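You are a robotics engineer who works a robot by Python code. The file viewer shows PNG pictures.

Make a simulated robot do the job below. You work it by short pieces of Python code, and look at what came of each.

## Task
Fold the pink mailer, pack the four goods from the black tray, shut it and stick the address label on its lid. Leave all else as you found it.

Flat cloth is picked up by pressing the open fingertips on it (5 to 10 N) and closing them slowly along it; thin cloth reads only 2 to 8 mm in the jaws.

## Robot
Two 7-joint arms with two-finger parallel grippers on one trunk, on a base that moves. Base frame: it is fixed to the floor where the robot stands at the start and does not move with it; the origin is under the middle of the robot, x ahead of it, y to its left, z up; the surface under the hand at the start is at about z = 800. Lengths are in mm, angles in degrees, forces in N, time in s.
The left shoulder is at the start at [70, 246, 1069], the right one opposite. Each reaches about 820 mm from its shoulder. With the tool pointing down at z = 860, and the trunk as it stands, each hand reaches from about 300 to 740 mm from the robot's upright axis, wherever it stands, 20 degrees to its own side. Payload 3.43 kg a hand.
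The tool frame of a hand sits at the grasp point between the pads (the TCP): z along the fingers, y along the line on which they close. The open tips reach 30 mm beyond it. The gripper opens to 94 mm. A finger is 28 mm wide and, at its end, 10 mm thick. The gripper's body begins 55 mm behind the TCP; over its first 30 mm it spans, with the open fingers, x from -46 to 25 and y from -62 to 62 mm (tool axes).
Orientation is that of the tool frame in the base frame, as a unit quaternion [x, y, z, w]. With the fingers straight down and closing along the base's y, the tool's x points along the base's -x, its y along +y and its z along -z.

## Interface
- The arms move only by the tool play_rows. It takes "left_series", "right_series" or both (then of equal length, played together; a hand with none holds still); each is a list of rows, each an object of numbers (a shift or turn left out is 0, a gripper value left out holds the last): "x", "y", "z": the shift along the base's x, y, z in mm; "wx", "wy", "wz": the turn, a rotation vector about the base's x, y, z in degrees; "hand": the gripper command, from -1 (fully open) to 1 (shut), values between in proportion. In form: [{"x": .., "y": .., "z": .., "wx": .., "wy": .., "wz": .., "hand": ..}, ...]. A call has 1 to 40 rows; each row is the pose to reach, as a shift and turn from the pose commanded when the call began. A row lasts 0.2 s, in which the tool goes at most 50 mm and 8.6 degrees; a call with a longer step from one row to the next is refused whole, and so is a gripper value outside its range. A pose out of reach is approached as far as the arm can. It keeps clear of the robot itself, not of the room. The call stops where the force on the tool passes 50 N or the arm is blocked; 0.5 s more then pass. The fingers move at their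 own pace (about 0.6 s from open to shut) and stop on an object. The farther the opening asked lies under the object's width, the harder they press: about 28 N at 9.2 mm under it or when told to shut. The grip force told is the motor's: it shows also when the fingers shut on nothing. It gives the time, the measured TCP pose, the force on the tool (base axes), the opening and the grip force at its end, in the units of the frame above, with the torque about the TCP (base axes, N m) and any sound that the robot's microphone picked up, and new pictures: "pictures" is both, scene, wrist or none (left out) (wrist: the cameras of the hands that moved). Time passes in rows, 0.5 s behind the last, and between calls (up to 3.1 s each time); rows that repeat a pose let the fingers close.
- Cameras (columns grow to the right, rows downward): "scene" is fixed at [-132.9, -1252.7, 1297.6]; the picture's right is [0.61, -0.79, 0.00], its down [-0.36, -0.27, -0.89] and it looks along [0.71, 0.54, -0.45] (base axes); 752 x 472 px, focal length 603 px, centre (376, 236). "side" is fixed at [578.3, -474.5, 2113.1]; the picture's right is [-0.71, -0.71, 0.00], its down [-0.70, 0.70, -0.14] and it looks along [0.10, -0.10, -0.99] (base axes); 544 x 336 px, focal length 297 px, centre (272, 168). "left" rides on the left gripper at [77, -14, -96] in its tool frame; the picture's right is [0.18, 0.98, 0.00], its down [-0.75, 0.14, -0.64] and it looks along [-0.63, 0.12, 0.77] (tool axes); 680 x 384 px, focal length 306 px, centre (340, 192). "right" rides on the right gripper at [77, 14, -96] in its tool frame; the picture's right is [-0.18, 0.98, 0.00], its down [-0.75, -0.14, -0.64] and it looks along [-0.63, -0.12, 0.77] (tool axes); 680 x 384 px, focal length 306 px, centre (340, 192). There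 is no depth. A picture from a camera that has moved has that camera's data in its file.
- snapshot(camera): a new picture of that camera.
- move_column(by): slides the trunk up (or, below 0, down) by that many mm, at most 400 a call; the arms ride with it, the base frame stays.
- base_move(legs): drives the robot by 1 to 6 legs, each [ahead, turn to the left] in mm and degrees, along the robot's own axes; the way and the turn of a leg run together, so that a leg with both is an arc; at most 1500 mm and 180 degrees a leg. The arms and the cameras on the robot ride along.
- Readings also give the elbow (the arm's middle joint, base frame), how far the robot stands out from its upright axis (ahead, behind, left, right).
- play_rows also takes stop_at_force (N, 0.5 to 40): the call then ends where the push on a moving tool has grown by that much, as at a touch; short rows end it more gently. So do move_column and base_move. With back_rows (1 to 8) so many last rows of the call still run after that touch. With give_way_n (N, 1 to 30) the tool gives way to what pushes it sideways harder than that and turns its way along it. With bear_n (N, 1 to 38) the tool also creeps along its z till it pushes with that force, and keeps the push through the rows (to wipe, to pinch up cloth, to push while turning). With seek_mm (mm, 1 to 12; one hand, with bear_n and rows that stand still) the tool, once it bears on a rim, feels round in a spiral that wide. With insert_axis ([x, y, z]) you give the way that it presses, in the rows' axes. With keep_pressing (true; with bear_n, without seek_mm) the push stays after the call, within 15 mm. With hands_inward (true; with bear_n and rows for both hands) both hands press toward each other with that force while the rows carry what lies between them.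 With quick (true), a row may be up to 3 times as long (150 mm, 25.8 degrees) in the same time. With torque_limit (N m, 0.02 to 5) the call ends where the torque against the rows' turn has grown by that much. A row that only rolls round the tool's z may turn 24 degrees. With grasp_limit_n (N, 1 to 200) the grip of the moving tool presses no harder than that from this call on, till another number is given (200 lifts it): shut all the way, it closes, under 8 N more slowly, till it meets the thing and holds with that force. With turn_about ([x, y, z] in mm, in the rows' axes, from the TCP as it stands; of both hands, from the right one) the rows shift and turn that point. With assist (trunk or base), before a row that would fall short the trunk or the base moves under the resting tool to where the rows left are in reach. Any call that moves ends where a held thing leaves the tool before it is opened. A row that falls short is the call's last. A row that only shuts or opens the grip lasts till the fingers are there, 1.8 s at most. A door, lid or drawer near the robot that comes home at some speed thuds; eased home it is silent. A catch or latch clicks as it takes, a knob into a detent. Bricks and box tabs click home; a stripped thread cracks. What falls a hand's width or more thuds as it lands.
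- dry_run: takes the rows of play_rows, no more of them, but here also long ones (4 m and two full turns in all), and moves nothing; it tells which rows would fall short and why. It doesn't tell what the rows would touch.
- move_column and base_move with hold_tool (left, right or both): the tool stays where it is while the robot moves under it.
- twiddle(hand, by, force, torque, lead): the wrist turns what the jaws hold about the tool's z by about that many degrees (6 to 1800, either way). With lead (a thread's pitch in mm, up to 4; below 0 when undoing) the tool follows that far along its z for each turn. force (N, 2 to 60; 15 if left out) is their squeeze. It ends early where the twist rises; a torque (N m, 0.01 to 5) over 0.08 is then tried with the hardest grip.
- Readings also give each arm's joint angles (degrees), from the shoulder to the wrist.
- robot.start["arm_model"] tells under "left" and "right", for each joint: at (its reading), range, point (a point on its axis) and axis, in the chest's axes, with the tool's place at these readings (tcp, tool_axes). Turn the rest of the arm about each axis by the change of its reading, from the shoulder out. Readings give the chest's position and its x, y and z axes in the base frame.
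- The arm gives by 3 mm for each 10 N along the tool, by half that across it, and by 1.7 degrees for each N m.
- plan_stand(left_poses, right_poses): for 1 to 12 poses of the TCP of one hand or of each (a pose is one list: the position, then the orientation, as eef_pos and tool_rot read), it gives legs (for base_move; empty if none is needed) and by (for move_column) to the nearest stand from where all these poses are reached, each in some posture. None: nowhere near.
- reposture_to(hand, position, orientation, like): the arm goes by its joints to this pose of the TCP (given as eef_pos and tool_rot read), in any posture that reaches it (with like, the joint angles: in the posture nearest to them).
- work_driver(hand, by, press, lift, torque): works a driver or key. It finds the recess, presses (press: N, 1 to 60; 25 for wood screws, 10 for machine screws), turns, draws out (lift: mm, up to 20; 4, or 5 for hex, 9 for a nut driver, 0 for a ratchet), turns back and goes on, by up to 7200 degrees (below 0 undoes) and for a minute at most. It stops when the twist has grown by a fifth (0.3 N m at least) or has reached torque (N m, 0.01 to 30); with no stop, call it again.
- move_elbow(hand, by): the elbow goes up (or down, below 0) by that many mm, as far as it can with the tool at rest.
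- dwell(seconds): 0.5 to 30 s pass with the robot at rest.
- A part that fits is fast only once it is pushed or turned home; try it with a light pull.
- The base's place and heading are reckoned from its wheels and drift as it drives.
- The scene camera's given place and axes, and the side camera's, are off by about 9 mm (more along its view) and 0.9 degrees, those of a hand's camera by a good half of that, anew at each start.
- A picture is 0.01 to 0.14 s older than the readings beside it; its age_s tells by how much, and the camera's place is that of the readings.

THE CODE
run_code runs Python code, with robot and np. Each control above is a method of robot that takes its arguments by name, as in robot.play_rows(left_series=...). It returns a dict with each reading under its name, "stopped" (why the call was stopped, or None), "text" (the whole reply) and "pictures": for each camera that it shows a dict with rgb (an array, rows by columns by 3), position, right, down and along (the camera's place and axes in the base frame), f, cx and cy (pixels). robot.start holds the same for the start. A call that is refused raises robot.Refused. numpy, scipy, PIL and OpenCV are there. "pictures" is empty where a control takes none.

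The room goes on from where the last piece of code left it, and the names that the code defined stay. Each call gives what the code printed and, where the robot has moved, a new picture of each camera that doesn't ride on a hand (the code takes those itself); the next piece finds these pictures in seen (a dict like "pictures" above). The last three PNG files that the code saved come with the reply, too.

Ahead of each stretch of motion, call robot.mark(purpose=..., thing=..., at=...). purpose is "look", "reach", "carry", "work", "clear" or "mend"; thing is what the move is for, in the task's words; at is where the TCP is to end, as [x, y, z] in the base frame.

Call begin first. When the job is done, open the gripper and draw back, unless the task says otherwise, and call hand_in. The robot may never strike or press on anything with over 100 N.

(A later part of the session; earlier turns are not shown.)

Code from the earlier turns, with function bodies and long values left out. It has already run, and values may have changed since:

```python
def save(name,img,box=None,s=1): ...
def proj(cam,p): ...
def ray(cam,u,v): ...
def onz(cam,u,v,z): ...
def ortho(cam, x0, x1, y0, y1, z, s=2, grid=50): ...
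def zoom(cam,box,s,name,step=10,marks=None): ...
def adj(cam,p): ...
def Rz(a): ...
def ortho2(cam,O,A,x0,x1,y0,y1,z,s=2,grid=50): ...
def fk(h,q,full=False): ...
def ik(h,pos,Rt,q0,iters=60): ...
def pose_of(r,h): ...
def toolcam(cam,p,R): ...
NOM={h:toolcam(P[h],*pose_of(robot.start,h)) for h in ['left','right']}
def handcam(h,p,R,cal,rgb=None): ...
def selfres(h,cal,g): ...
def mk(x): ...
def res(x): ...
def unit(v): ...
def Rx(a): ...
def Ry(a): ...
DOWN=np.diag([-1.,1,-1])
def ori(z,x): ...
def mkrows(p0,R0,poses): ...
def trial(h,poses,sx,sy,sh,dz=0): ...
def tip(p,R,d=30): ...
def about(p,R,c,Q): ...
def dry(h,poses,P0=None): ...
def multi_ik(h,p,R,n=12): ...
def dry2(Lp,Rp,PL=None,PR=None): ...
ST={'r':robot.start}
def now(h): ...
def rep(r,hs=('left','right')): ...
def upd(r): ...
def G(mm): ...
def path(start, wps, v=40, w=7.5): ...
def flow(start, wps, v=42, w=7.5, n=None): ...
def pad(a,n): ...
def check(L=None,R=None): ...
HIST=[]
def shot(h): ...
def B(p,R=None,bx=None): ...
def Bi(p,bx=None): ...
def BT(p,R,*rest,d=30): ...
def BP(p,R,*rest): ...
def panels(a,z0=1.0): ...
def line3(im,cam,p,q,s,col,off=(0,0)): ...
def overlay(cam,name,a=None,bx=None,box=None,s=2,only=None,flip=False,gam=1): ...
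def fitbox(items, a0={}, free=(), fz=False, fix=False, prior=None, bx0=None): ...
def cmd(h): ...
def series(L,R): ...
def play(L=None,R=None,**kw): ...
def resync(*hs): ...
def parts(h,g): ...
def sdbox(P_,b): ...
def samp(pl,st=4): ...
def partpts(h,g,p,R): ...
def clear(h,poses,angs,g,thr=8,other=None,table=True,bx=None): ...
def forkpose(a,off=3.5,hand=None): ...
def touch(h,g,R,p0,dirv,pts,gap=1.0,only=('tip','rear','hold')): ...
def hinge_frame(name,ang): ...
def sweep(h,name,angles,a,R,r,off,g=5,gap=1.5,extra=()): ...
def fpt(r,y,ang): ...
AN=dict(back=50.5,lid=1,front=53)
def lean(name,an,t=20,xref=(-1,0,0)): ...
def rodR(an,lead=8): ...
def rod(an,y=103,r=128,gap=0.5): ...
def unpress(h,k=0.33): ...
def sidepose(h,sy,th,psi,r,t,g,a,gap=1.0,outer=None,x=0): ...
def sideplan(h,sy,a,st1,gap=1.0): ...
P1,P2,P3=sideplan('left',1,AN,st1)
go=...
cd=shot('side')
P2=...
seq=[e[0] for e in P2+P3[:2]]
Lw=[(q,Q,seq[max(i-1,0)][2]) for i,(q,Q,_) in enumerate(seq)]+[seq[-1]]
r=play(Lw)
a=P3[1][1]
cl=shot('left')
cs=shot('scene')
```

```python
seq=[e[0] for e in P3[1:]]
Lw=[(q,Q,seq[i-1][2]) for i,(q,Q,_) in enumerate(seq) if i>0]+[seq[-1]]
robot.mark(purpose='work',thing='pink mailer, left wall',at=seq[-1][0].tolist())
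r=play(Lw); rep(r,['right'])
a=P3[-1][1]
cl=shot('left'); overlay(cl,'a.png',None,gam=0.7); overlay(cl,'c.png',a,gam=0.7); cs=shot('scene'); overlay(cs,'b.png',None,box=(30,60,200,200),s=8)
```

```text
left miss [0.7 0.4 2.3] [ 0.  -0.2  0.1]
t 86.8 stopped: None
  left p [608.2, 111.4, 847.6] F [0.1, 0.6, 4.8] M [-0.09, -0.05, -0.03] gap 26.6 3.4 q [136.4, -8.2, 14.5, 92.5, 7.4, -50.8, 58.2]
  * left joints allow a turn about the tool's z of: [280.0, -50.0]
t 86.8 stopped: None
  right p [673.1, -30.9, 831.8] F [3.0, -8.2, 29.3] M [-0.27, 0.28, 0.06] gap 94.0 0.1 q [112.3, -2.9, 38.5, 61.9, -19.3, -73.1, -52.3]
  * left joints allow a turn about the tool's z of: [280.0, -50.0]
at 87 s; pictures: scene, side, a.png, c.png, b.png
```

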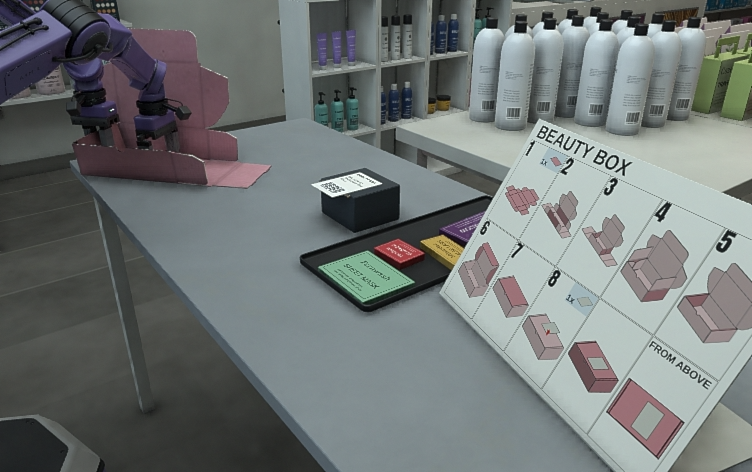

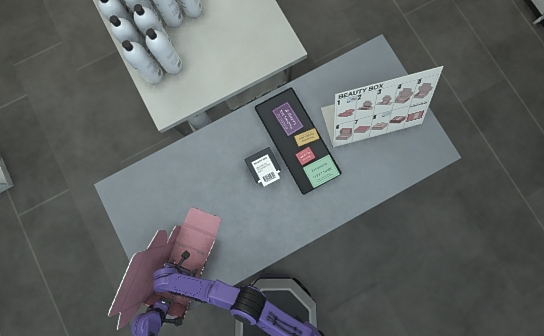

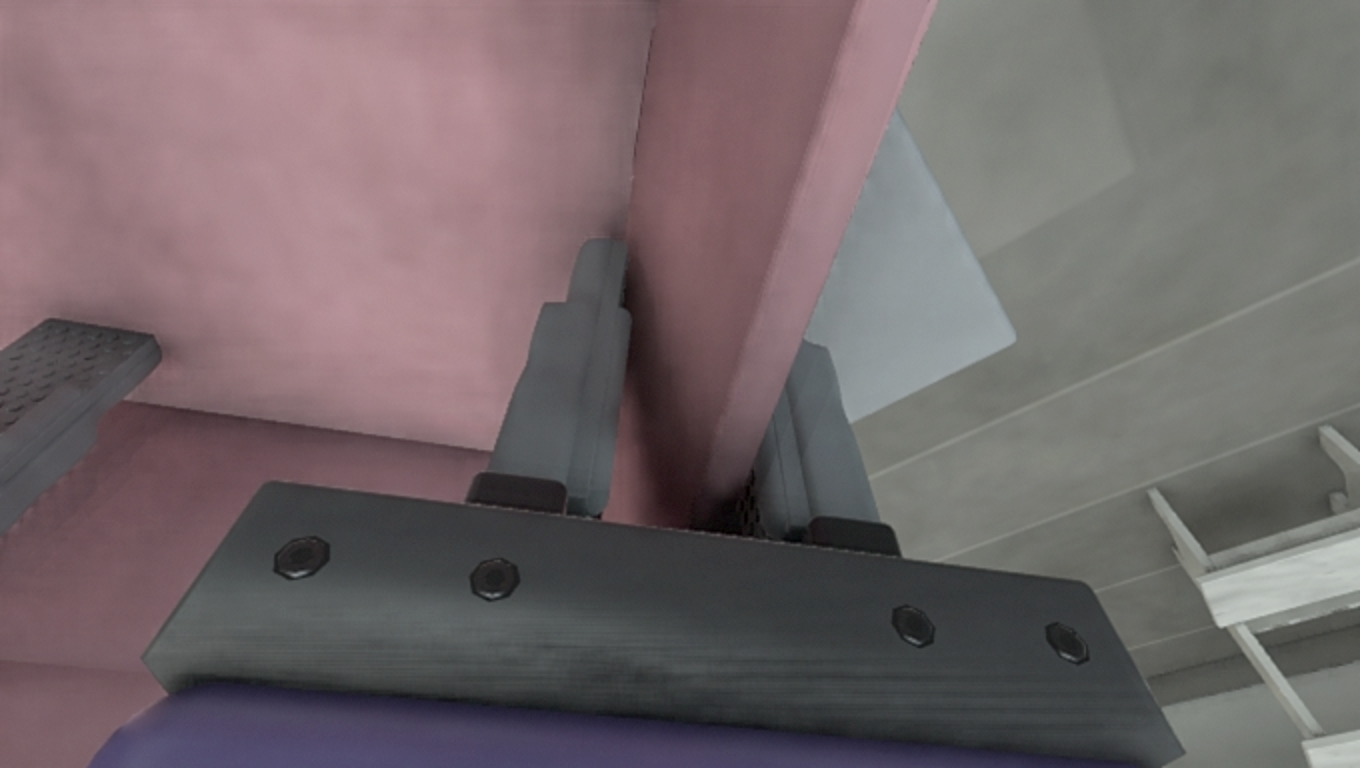

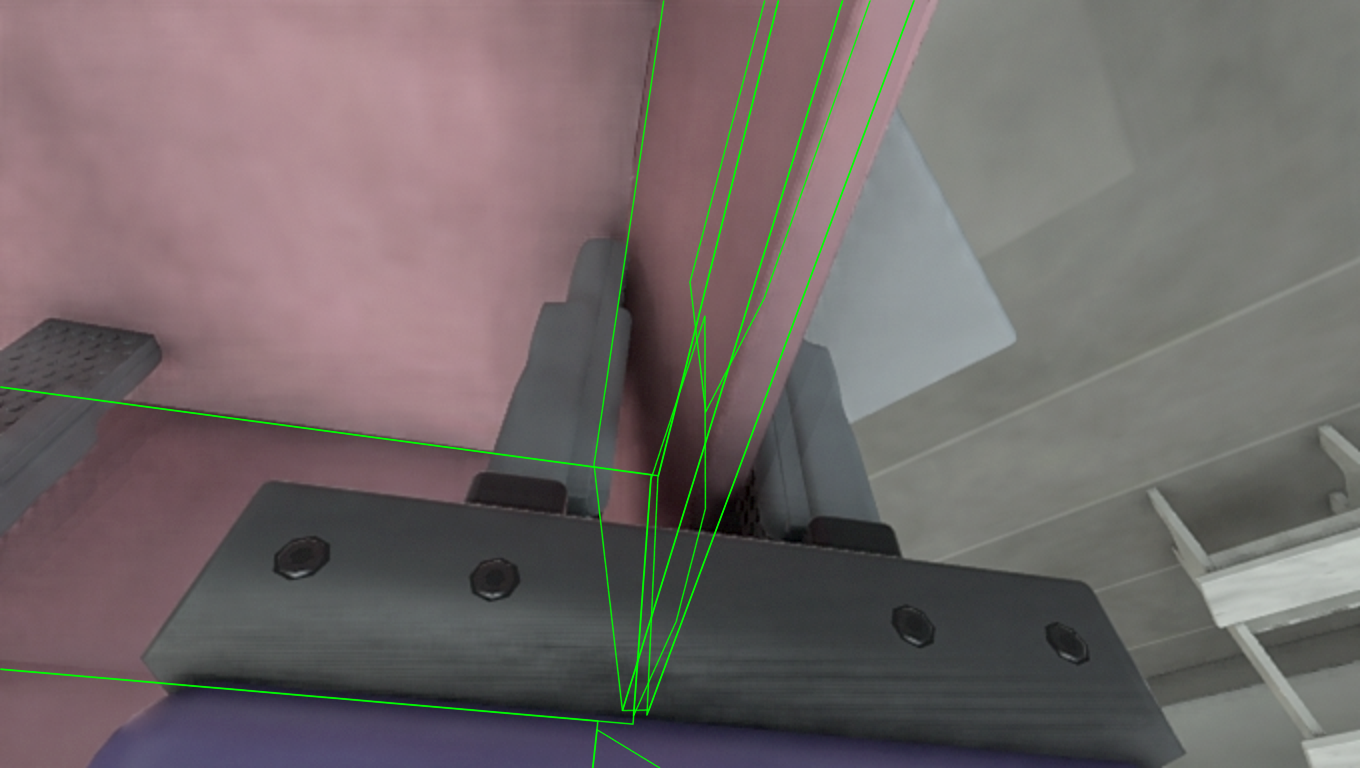

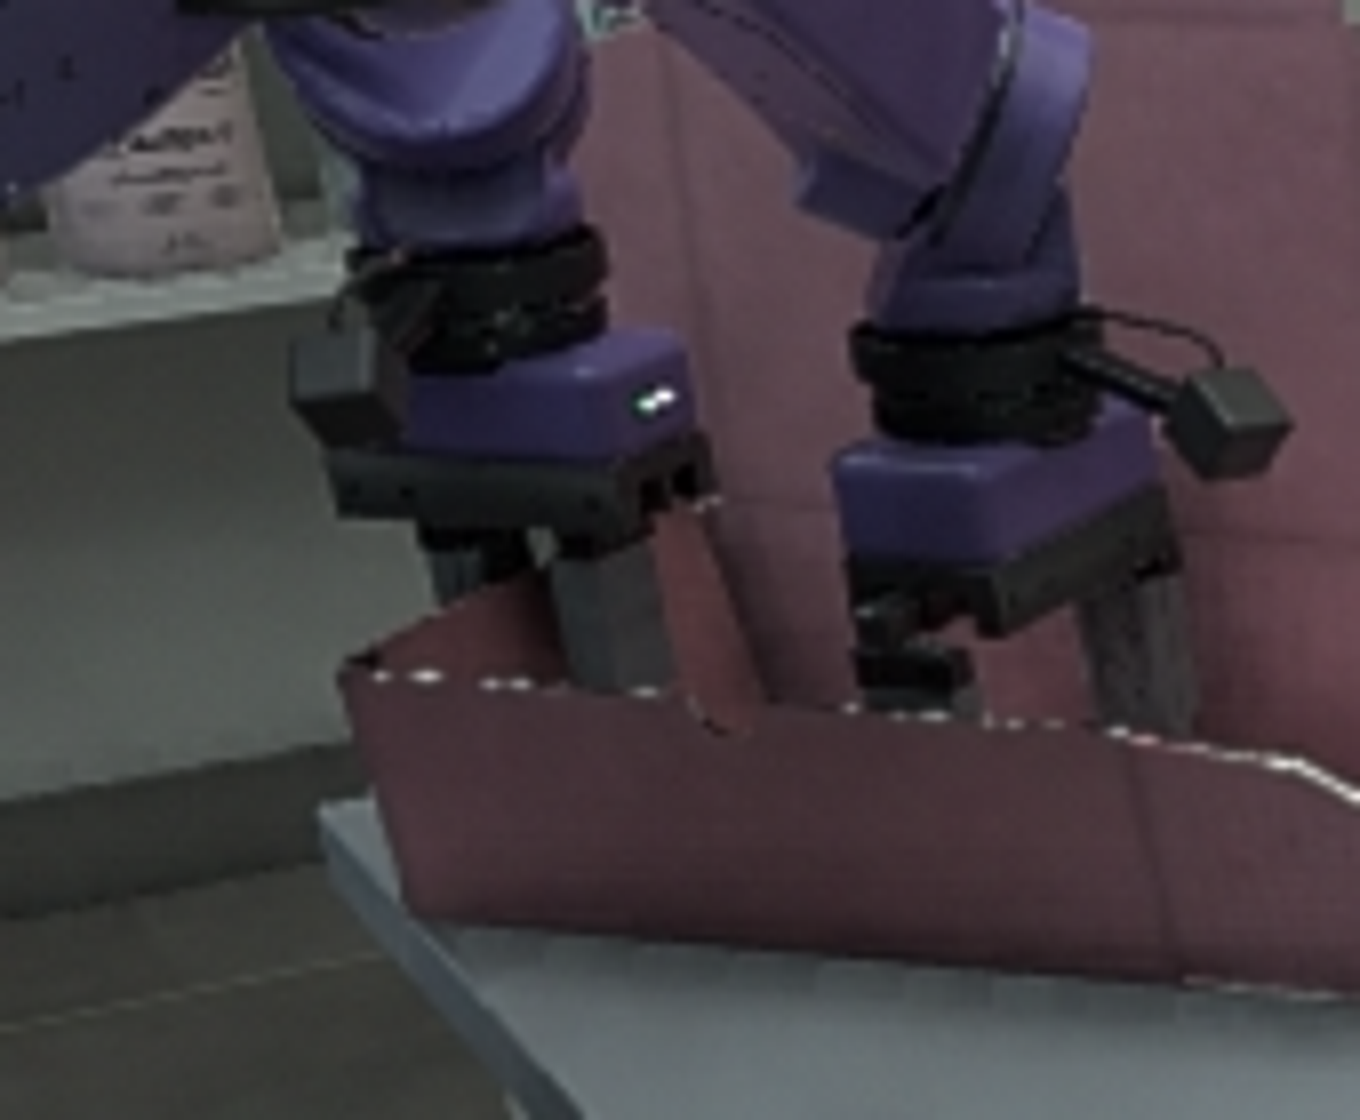

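```python
Lw=[BP((0,118.5,45),DOWN,G(25.5)),BP((0,120,45),DOWN,G(19)),BP((0,121,45),DOWN,G(12)),BP((0,121.3,45),DOWN,1.0),BP((0,121.3,45),DOWN,1.0)]
robot.mark(purpose='work',thing='pink mailer, left wall tabs',at=Lw[-1][0].tolist())
r=play(Lw); rep(r,['right']); print(r['text'])
a={**AN,'sL':90,'iL':180}
cl=shot('left'); overlay(cl,'a.png',None,gam=0.7); overlay(cl,'c.png',a,gam=0.7); cs=shot('scene'); overlay(cs,'b.png',a,box=(0,0,300,220),s=5)
```

```text
left miss [-0.7  2.7  0.2] [ 0.2 -0.2  0.1]
t 88.5 stopped: None
  left p [605.1, 117.6, 845.2] F [-1.4, 6.0, 2.6] M [-0.04, -0.06, -0.01] gap 12.9 25.4 q [136.6, -7.8, 14.1, 93.5, 7.0, -50.1, 57.6]
  * left joints allow a turn about the tool's z of: [280.0, -50.0]
t 88.5 stopped: None
  right p [673.1, -30.9, 831.8] F [2.9, -9.5, 27.8] M [-0.28, 0.26, 0.05] gap 94.0 0.1 q [112.3, -2.9, 38.5, 62.0, -19.4, -73.0, -52.3]
  * left joints allow a turn about the tool's z of: [280.0, -50.0]
clock: 88.5
left_eef_pos: [605.1, 117.6, 845.2]
left_tool_rot: [-0.211, 0.978, 0.001, 0.002]
left_force: [-1.4, 6.0, 2.6]
left_moment: [-0.04, -0.06, -0.01]
left_finger_gap: 12.9
left_finger_force: 25.4
left_joint angles: [136.6, -7.8, 14.1, 93.5, 7.0, -50.1, 57.6]
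left_elbow: [375.7, 198.4, 1263.1]
right_eef_pos: [673.1, -30.9, 831.8]
right_tool_rot: [0.834, -0.552, 0.003, 0.002]
right_force: [2.9, -9.5, 27.8]
right_still pressing with: 28
right_moment: [-0.28, 0.26, 0.05]
right_finger_gap: 94.0
right_finger_force: 0.1
right_joint angles: [112.3, -2.9, 38.5, 62.0, -19.4, -73.0, -52.3]
right_elbow: [428.4, -211.4, 1158.7]
left joints allow a turn about the tool's z of: [280.0, -50.0]
trunk travel left (down, up): [-649.0, 191.0]
robot x, y, heading: [84.5, -0.2, -0.2]
stands out: [650.0, 272.0, 309.0, 310.0]
chest position: [82.3, -1.1, 1070.7]
chest axes: [[1.0, -0.0012, 0.0036], [0.0012, 1.0, 0.0003], [-0.0036, -0.0003, 1.0]]
at 89 s; pictures: scene, side, a.png, c.png, b.png
```

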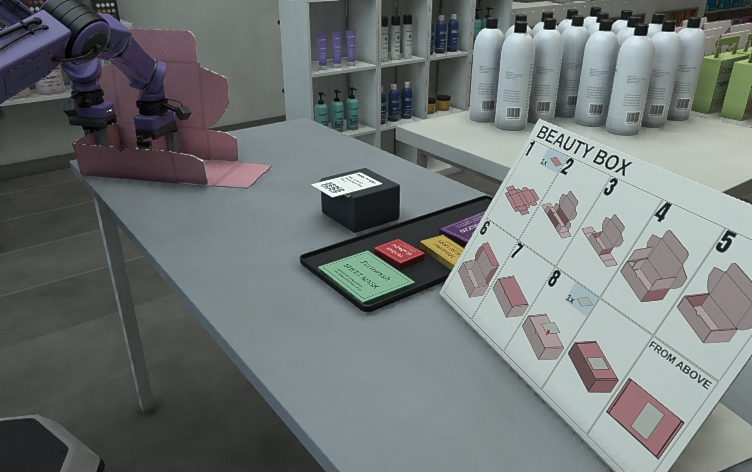

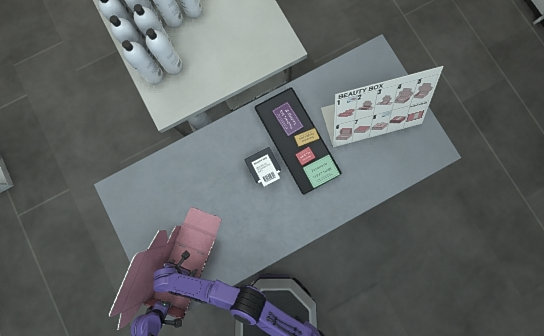

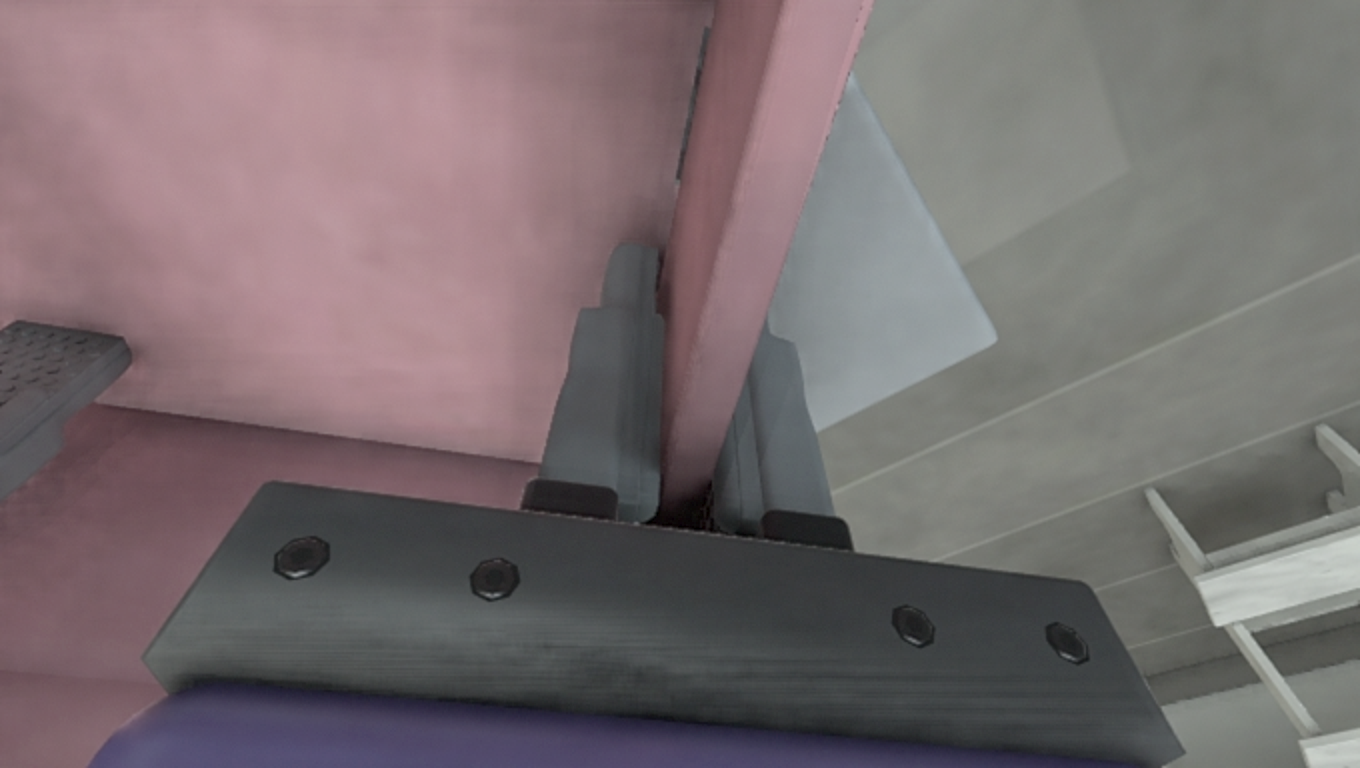

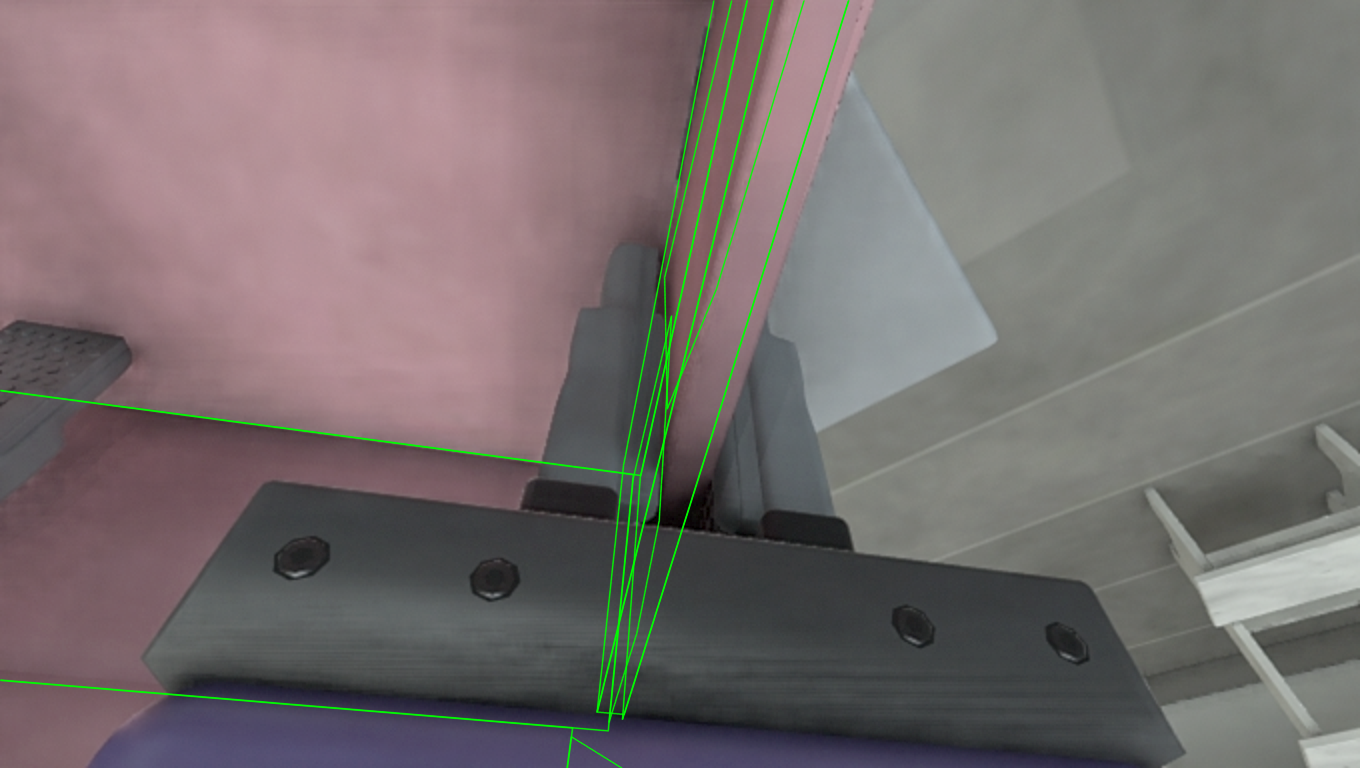

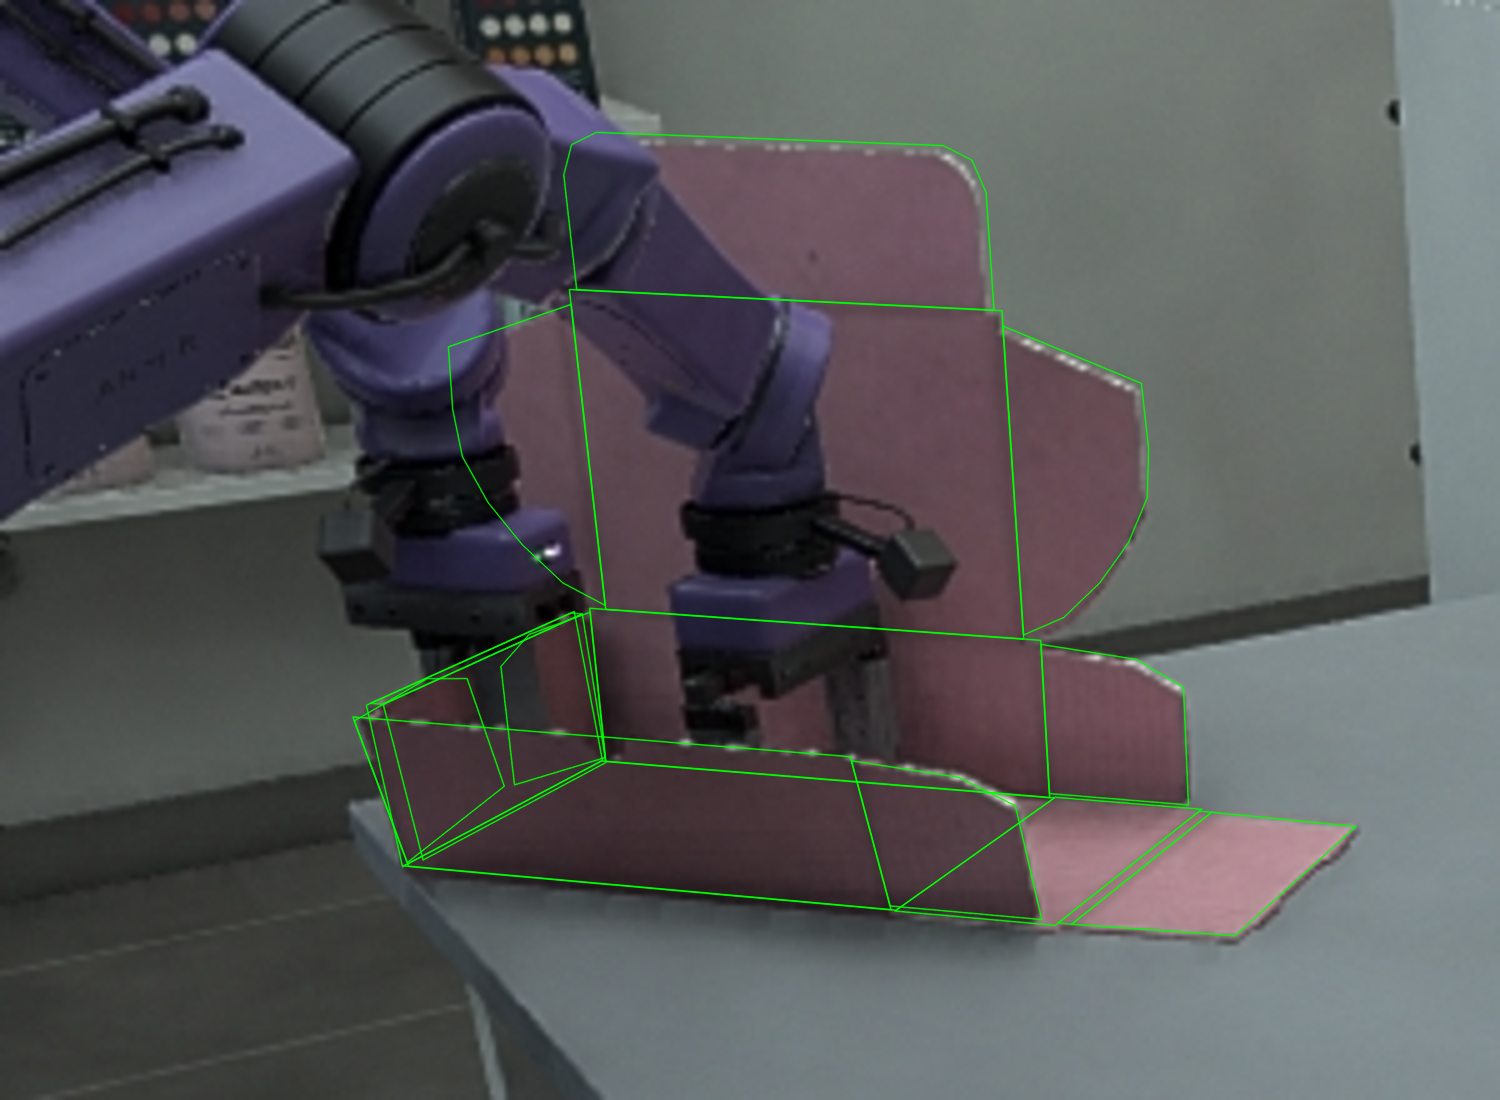

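```python
overlay(cl,'a.png',None,box=(300,0,460,140),s=9,gam=0.6)
cd=shot('side'); overlay(cd,'b.png',None,box=(100,230,230,336),s=10)
print({k:v for k,v in ST['r'].items() if k not in ('pictures','text','arm_model')}.keys())
```

```text
dict_keys(['stopped', 'clock', 'left_eef_pos', 'left_tool_rot', 'left_force', 'left_moment', 'left_finger_gap', 'left_finger_force', 'left_joint angles', 'left_elbow', 'right_eef_pos', 'right_tool_rot', 'right_force', 'right_moment', 'right_finger_gap', 'right_finger_force', 'right_joint angles', 'right_elbow', 'trunk travel left (down, up)', 'robot x, y, heading', 'stands out', 'chest position', 'chest axes', "left joints allow a turn about the tool's z of", "right joints allow a turn about the tool's z of", 'stopped in row 8 (right hand)', 'right_still pressing with', 'left_mean force', 'right_mean force'])
at 89 s; pictures: a.png, b.png
```

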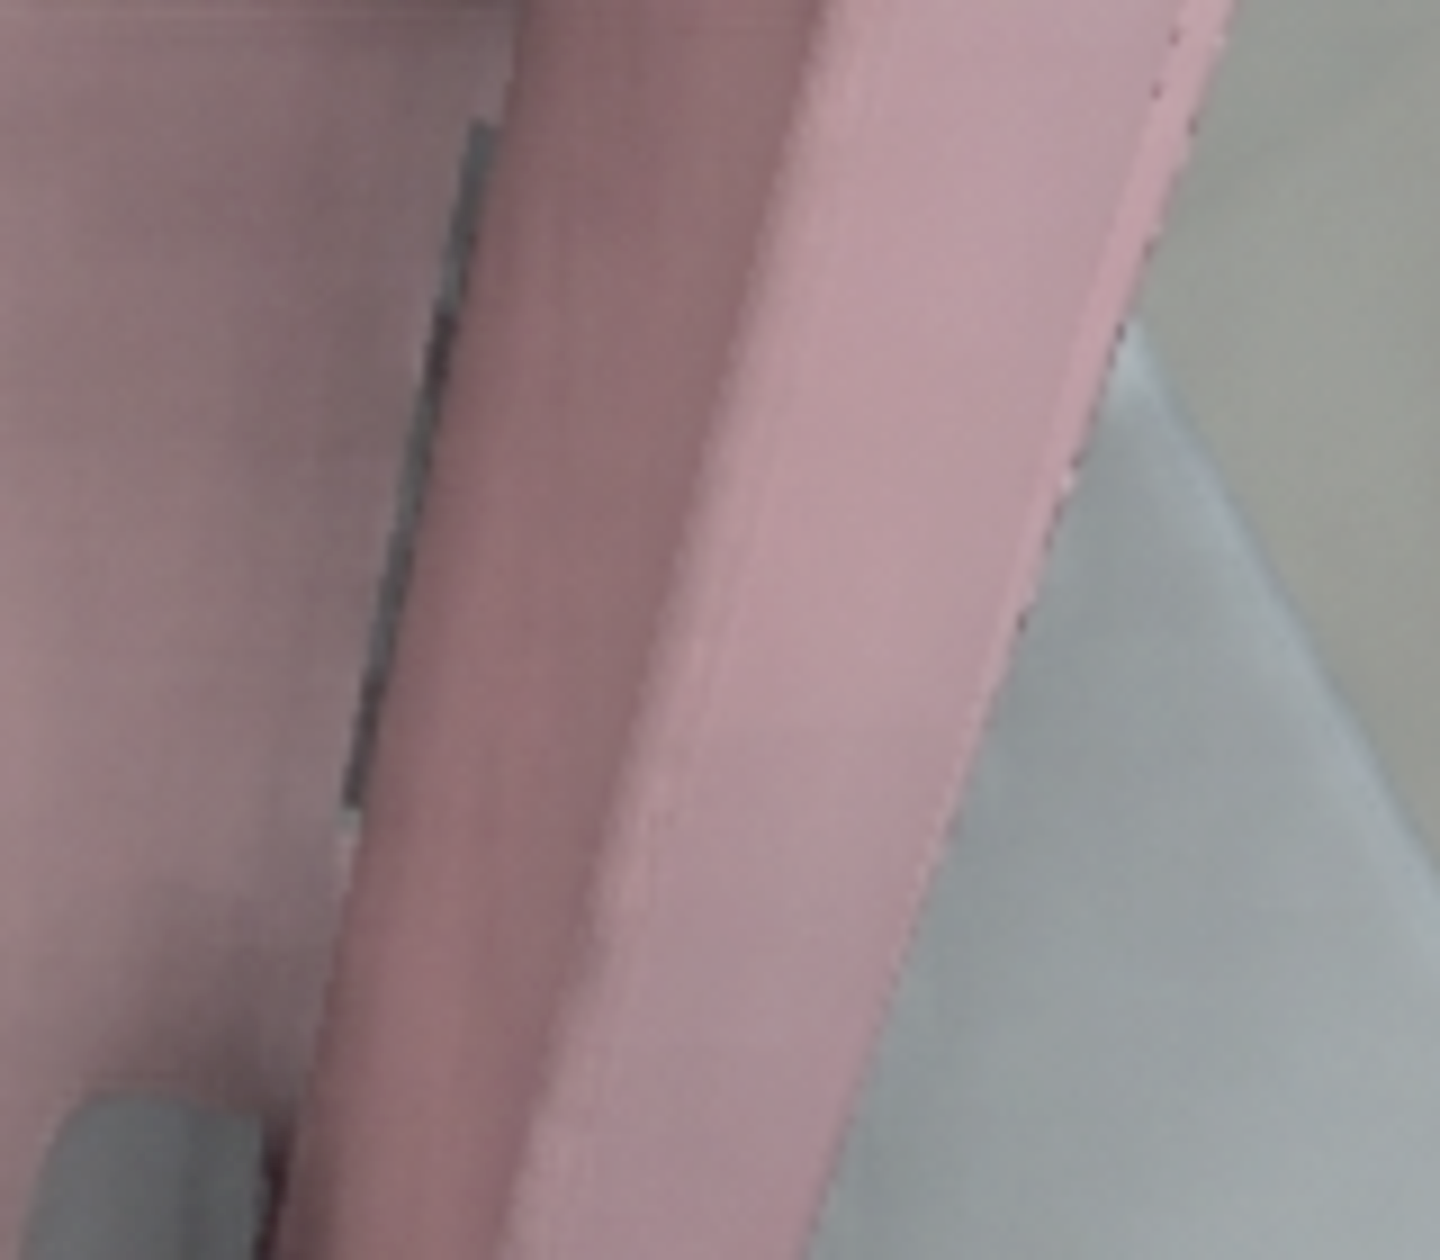

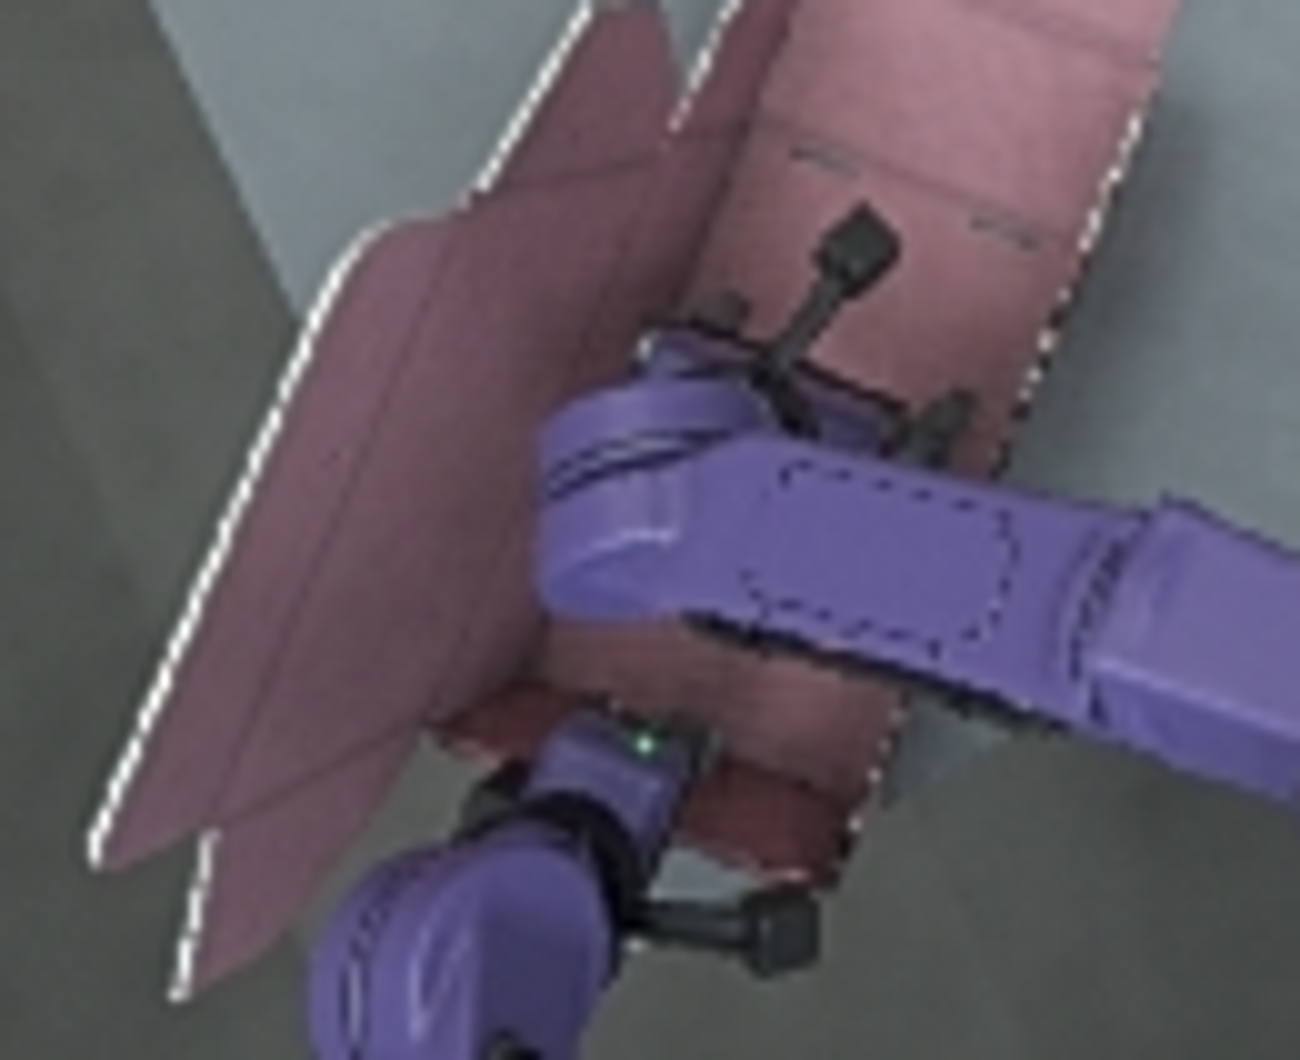

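```python
robot.mark(purpose='work',thing='pink mailer, left wall tabs',at=B((0,122.5,45)).tolist())
r=play([BP((0,123,45),DOWN,G(19)),BP((0,122.5,45),DOWN,G(30)),BP((0,122.5,45),DOWN,G(30))]); print(r['text'])
cl=shot('left'); overlay(cl,'a.png',None,gam=0.7); overlay(cl,'b.png',None,box=(280,0,460,140),s=8,gam=0.6)
```

```text
left miss [ 1.7 -0.9  1. ] [ 0.1 -0.3  0.1]
t 89.7 stopped: None
  left p [607.0, 115.0, 846.0] F [0.2, -1.7, 0.4] M [-0.04, 0.02, -0.02] gap 30.0 0.6 q [136.6, -7.9, 14.1, 93.5, 7.0, -49.8, 57.5]
  * left joints allow a turn about the tool's z of: [280.0, -50.0]
clock: 89.7
left_eef_pos: [607.0, 115.0, 846.0]
left_tool_rot: [-0.211, 0.978, 0.0, 0.003]
left_force: [0.2, -1.7, 0.4]
left_moment: [-0.04, 0.02, -0.02]
left_finger_gap: 30.0
left_finger_force: 0.6
left_joint angles: [136.6, -7.9, 14.1, 93.5, 7.0, -49.8, 57.5]
left_elbow: [375.7, 198.4, 1263.1]
right_eef_pos: [673.1, -30.9, 831.8]
right_tool_rot: [0.834, -0.552, 0.002, 0.001]
right_force: [2.1, -7.8, 30.0]
right_still pressing with: 28
right_moment: [-0.27, 0.26, 0.02]
right_finger_gap: 94.0
right_finger_force: 0.0
right_joint angles: [112.3, -2.9, 38.5, 62.0, -19.3, -73.0, -52.3]
right_elbow: [428.4, -211.4, 1158.7]
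left joints allow a turn about the tool's z of: [280.0, -50.0]
trunk travel left (down, up): [-649.0, 191.0]
robot x, y, heading: [84.5, -0.2, -0.2]
stands out: [650.0, 272.0, 309.0, 311.0]
chest position: [81.4, -1.0, 1071.2]
chest axes: [[1.0, -0.0013, 0.0031], [0.0013, 1.0, 0.0012], [-0.0031, -0.0012, 1.0]]
at 90 s; pictures: scene, side, a.png, b.png
```

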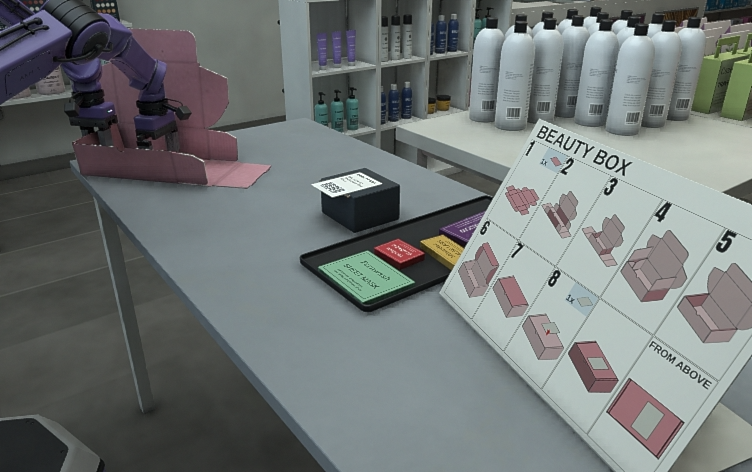

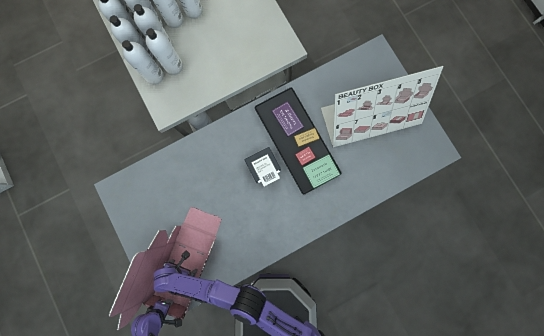

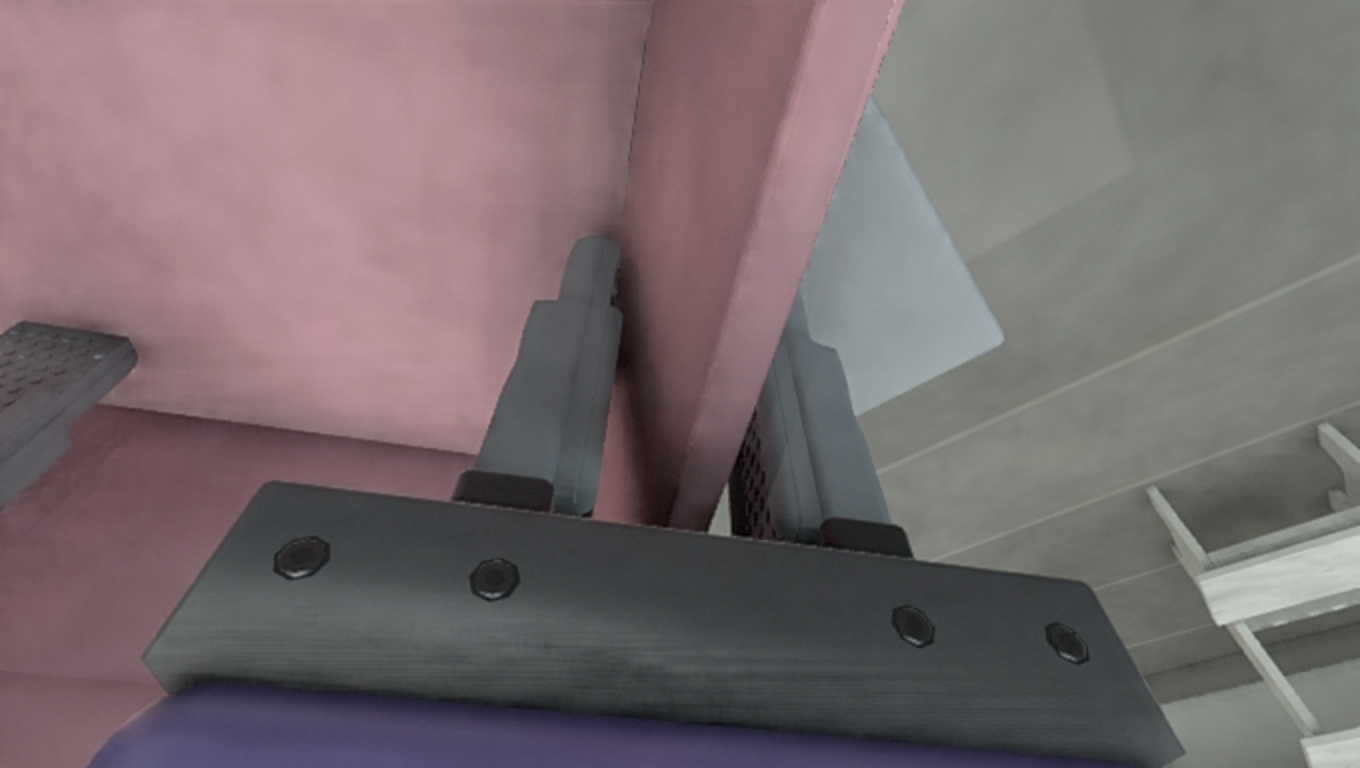

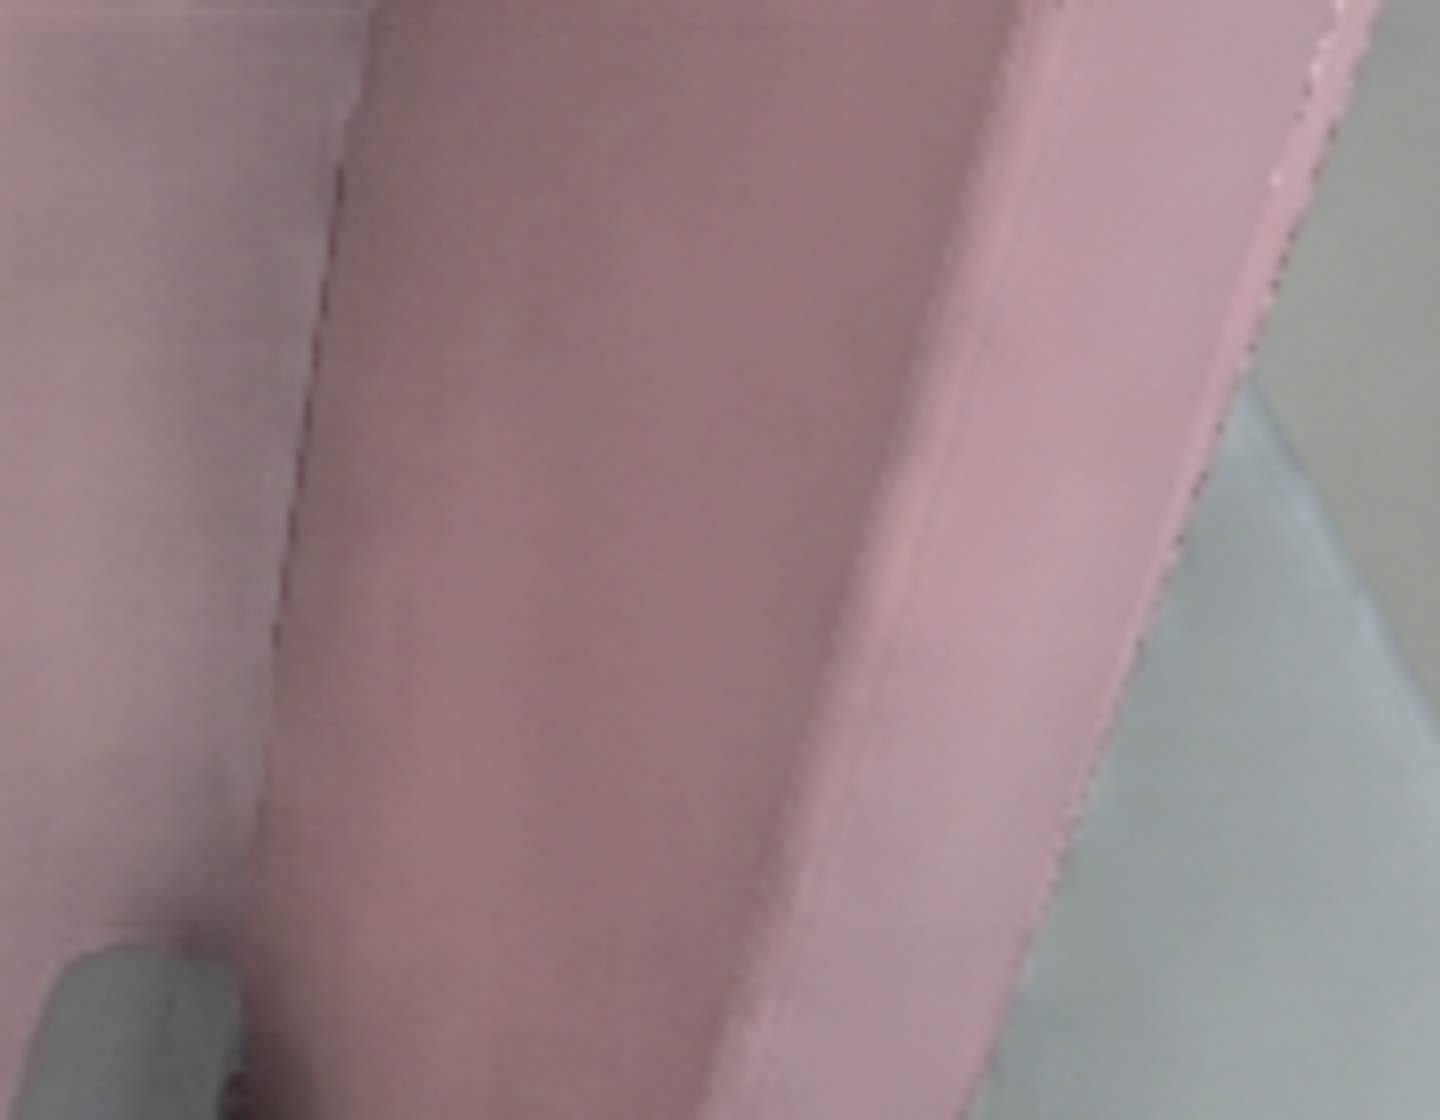

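```python
for i,c in enumerate(HIST):
    if c['name'] in NOM: print(i,c['name'],c['tool'][0],end='; ')
idx=[i for i,c in enumerate(HIST) if c['name']=='right' and abs(c['tool'][0][0]-760.5)<3][0]
c=HIST[idx]
im=ortho2(c,np.array([662.2,-0.9,0]),23.5,-90,90,-300,-150,801,8,10); save('a.png',im)
idx2=[i for i,c in enumerate(HIST) if c['name']=='right' and abs(c['tool'][0][0]-663)<2][0]
im=ortho2(HIST[idx2],np.array([642.2,9,0]),28.2,-90,0,-140,-90,800.5,14,10); save('b.png',im)
```

```text
0 left [671.9 334.3 988.5]; 1 right [ 764.3 -159.8  870.3]; 3 right [ 763.  -159.3  835.1]; 4 right [651.1 -39.7 835. ]; 5 left [671.1 333.7 988.4]; 7 left [705.9 238.5 797.2]; 8 right [648.4 -37.6 842. ]; 10 left [706.  238.7 798.8]; 11 right [648.3 -37.7 842. ]; 13 left [745.3 226.6 798.6]; 14 right [649.9 -37.6 834.6]; 16 right [649.9 -37.6 834.7]; 18 left [610.4 148.3 920.9]; 20 right [649.9 -37.5 834.7]; 22 left [623.  255.  870.1]; 24 left [440.   12.7 780.8]; 25 left [500.9  46.2 882.6]; 26 left [461.3  22.9 865.3]; 28 right [664.  -29.2 832.2]; 30 left [549.2  61.6 869.5]; 31 left [475.5  22.1 870. ]; 33 left [573.   86.6 868.1]; 34 right [662.1 -30.3 832.4]; 37 left [578.3 162.3 878. ]; 38 right [662.1 -30.4 832.4]; 39 left [776.6 195.6 875.5]; 40 right [ 760.9 -231.   832.3]; 41 left [612.8 122.6 907.4]; 42 right [ 761.  -229.2  831.9]; 44 left [731.  172.3 918.4]; 47 left [678.8 226.5 852.2]; 48 right [674.3 -31.7 831.9]; 51 left [632.4 114.9 850.8]; 52 left [564.  221.6 861.4]; 54 left [589.6 152.9 951.4]; 56 left [608.4 107.1 892.3]; 58 left [606.3 110.6 847.6]; 60 left [604.8 116.7 845.7]; 63 left [605.8 116.5 844.9];
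at 90 s; pictures: a.png, b.png
```

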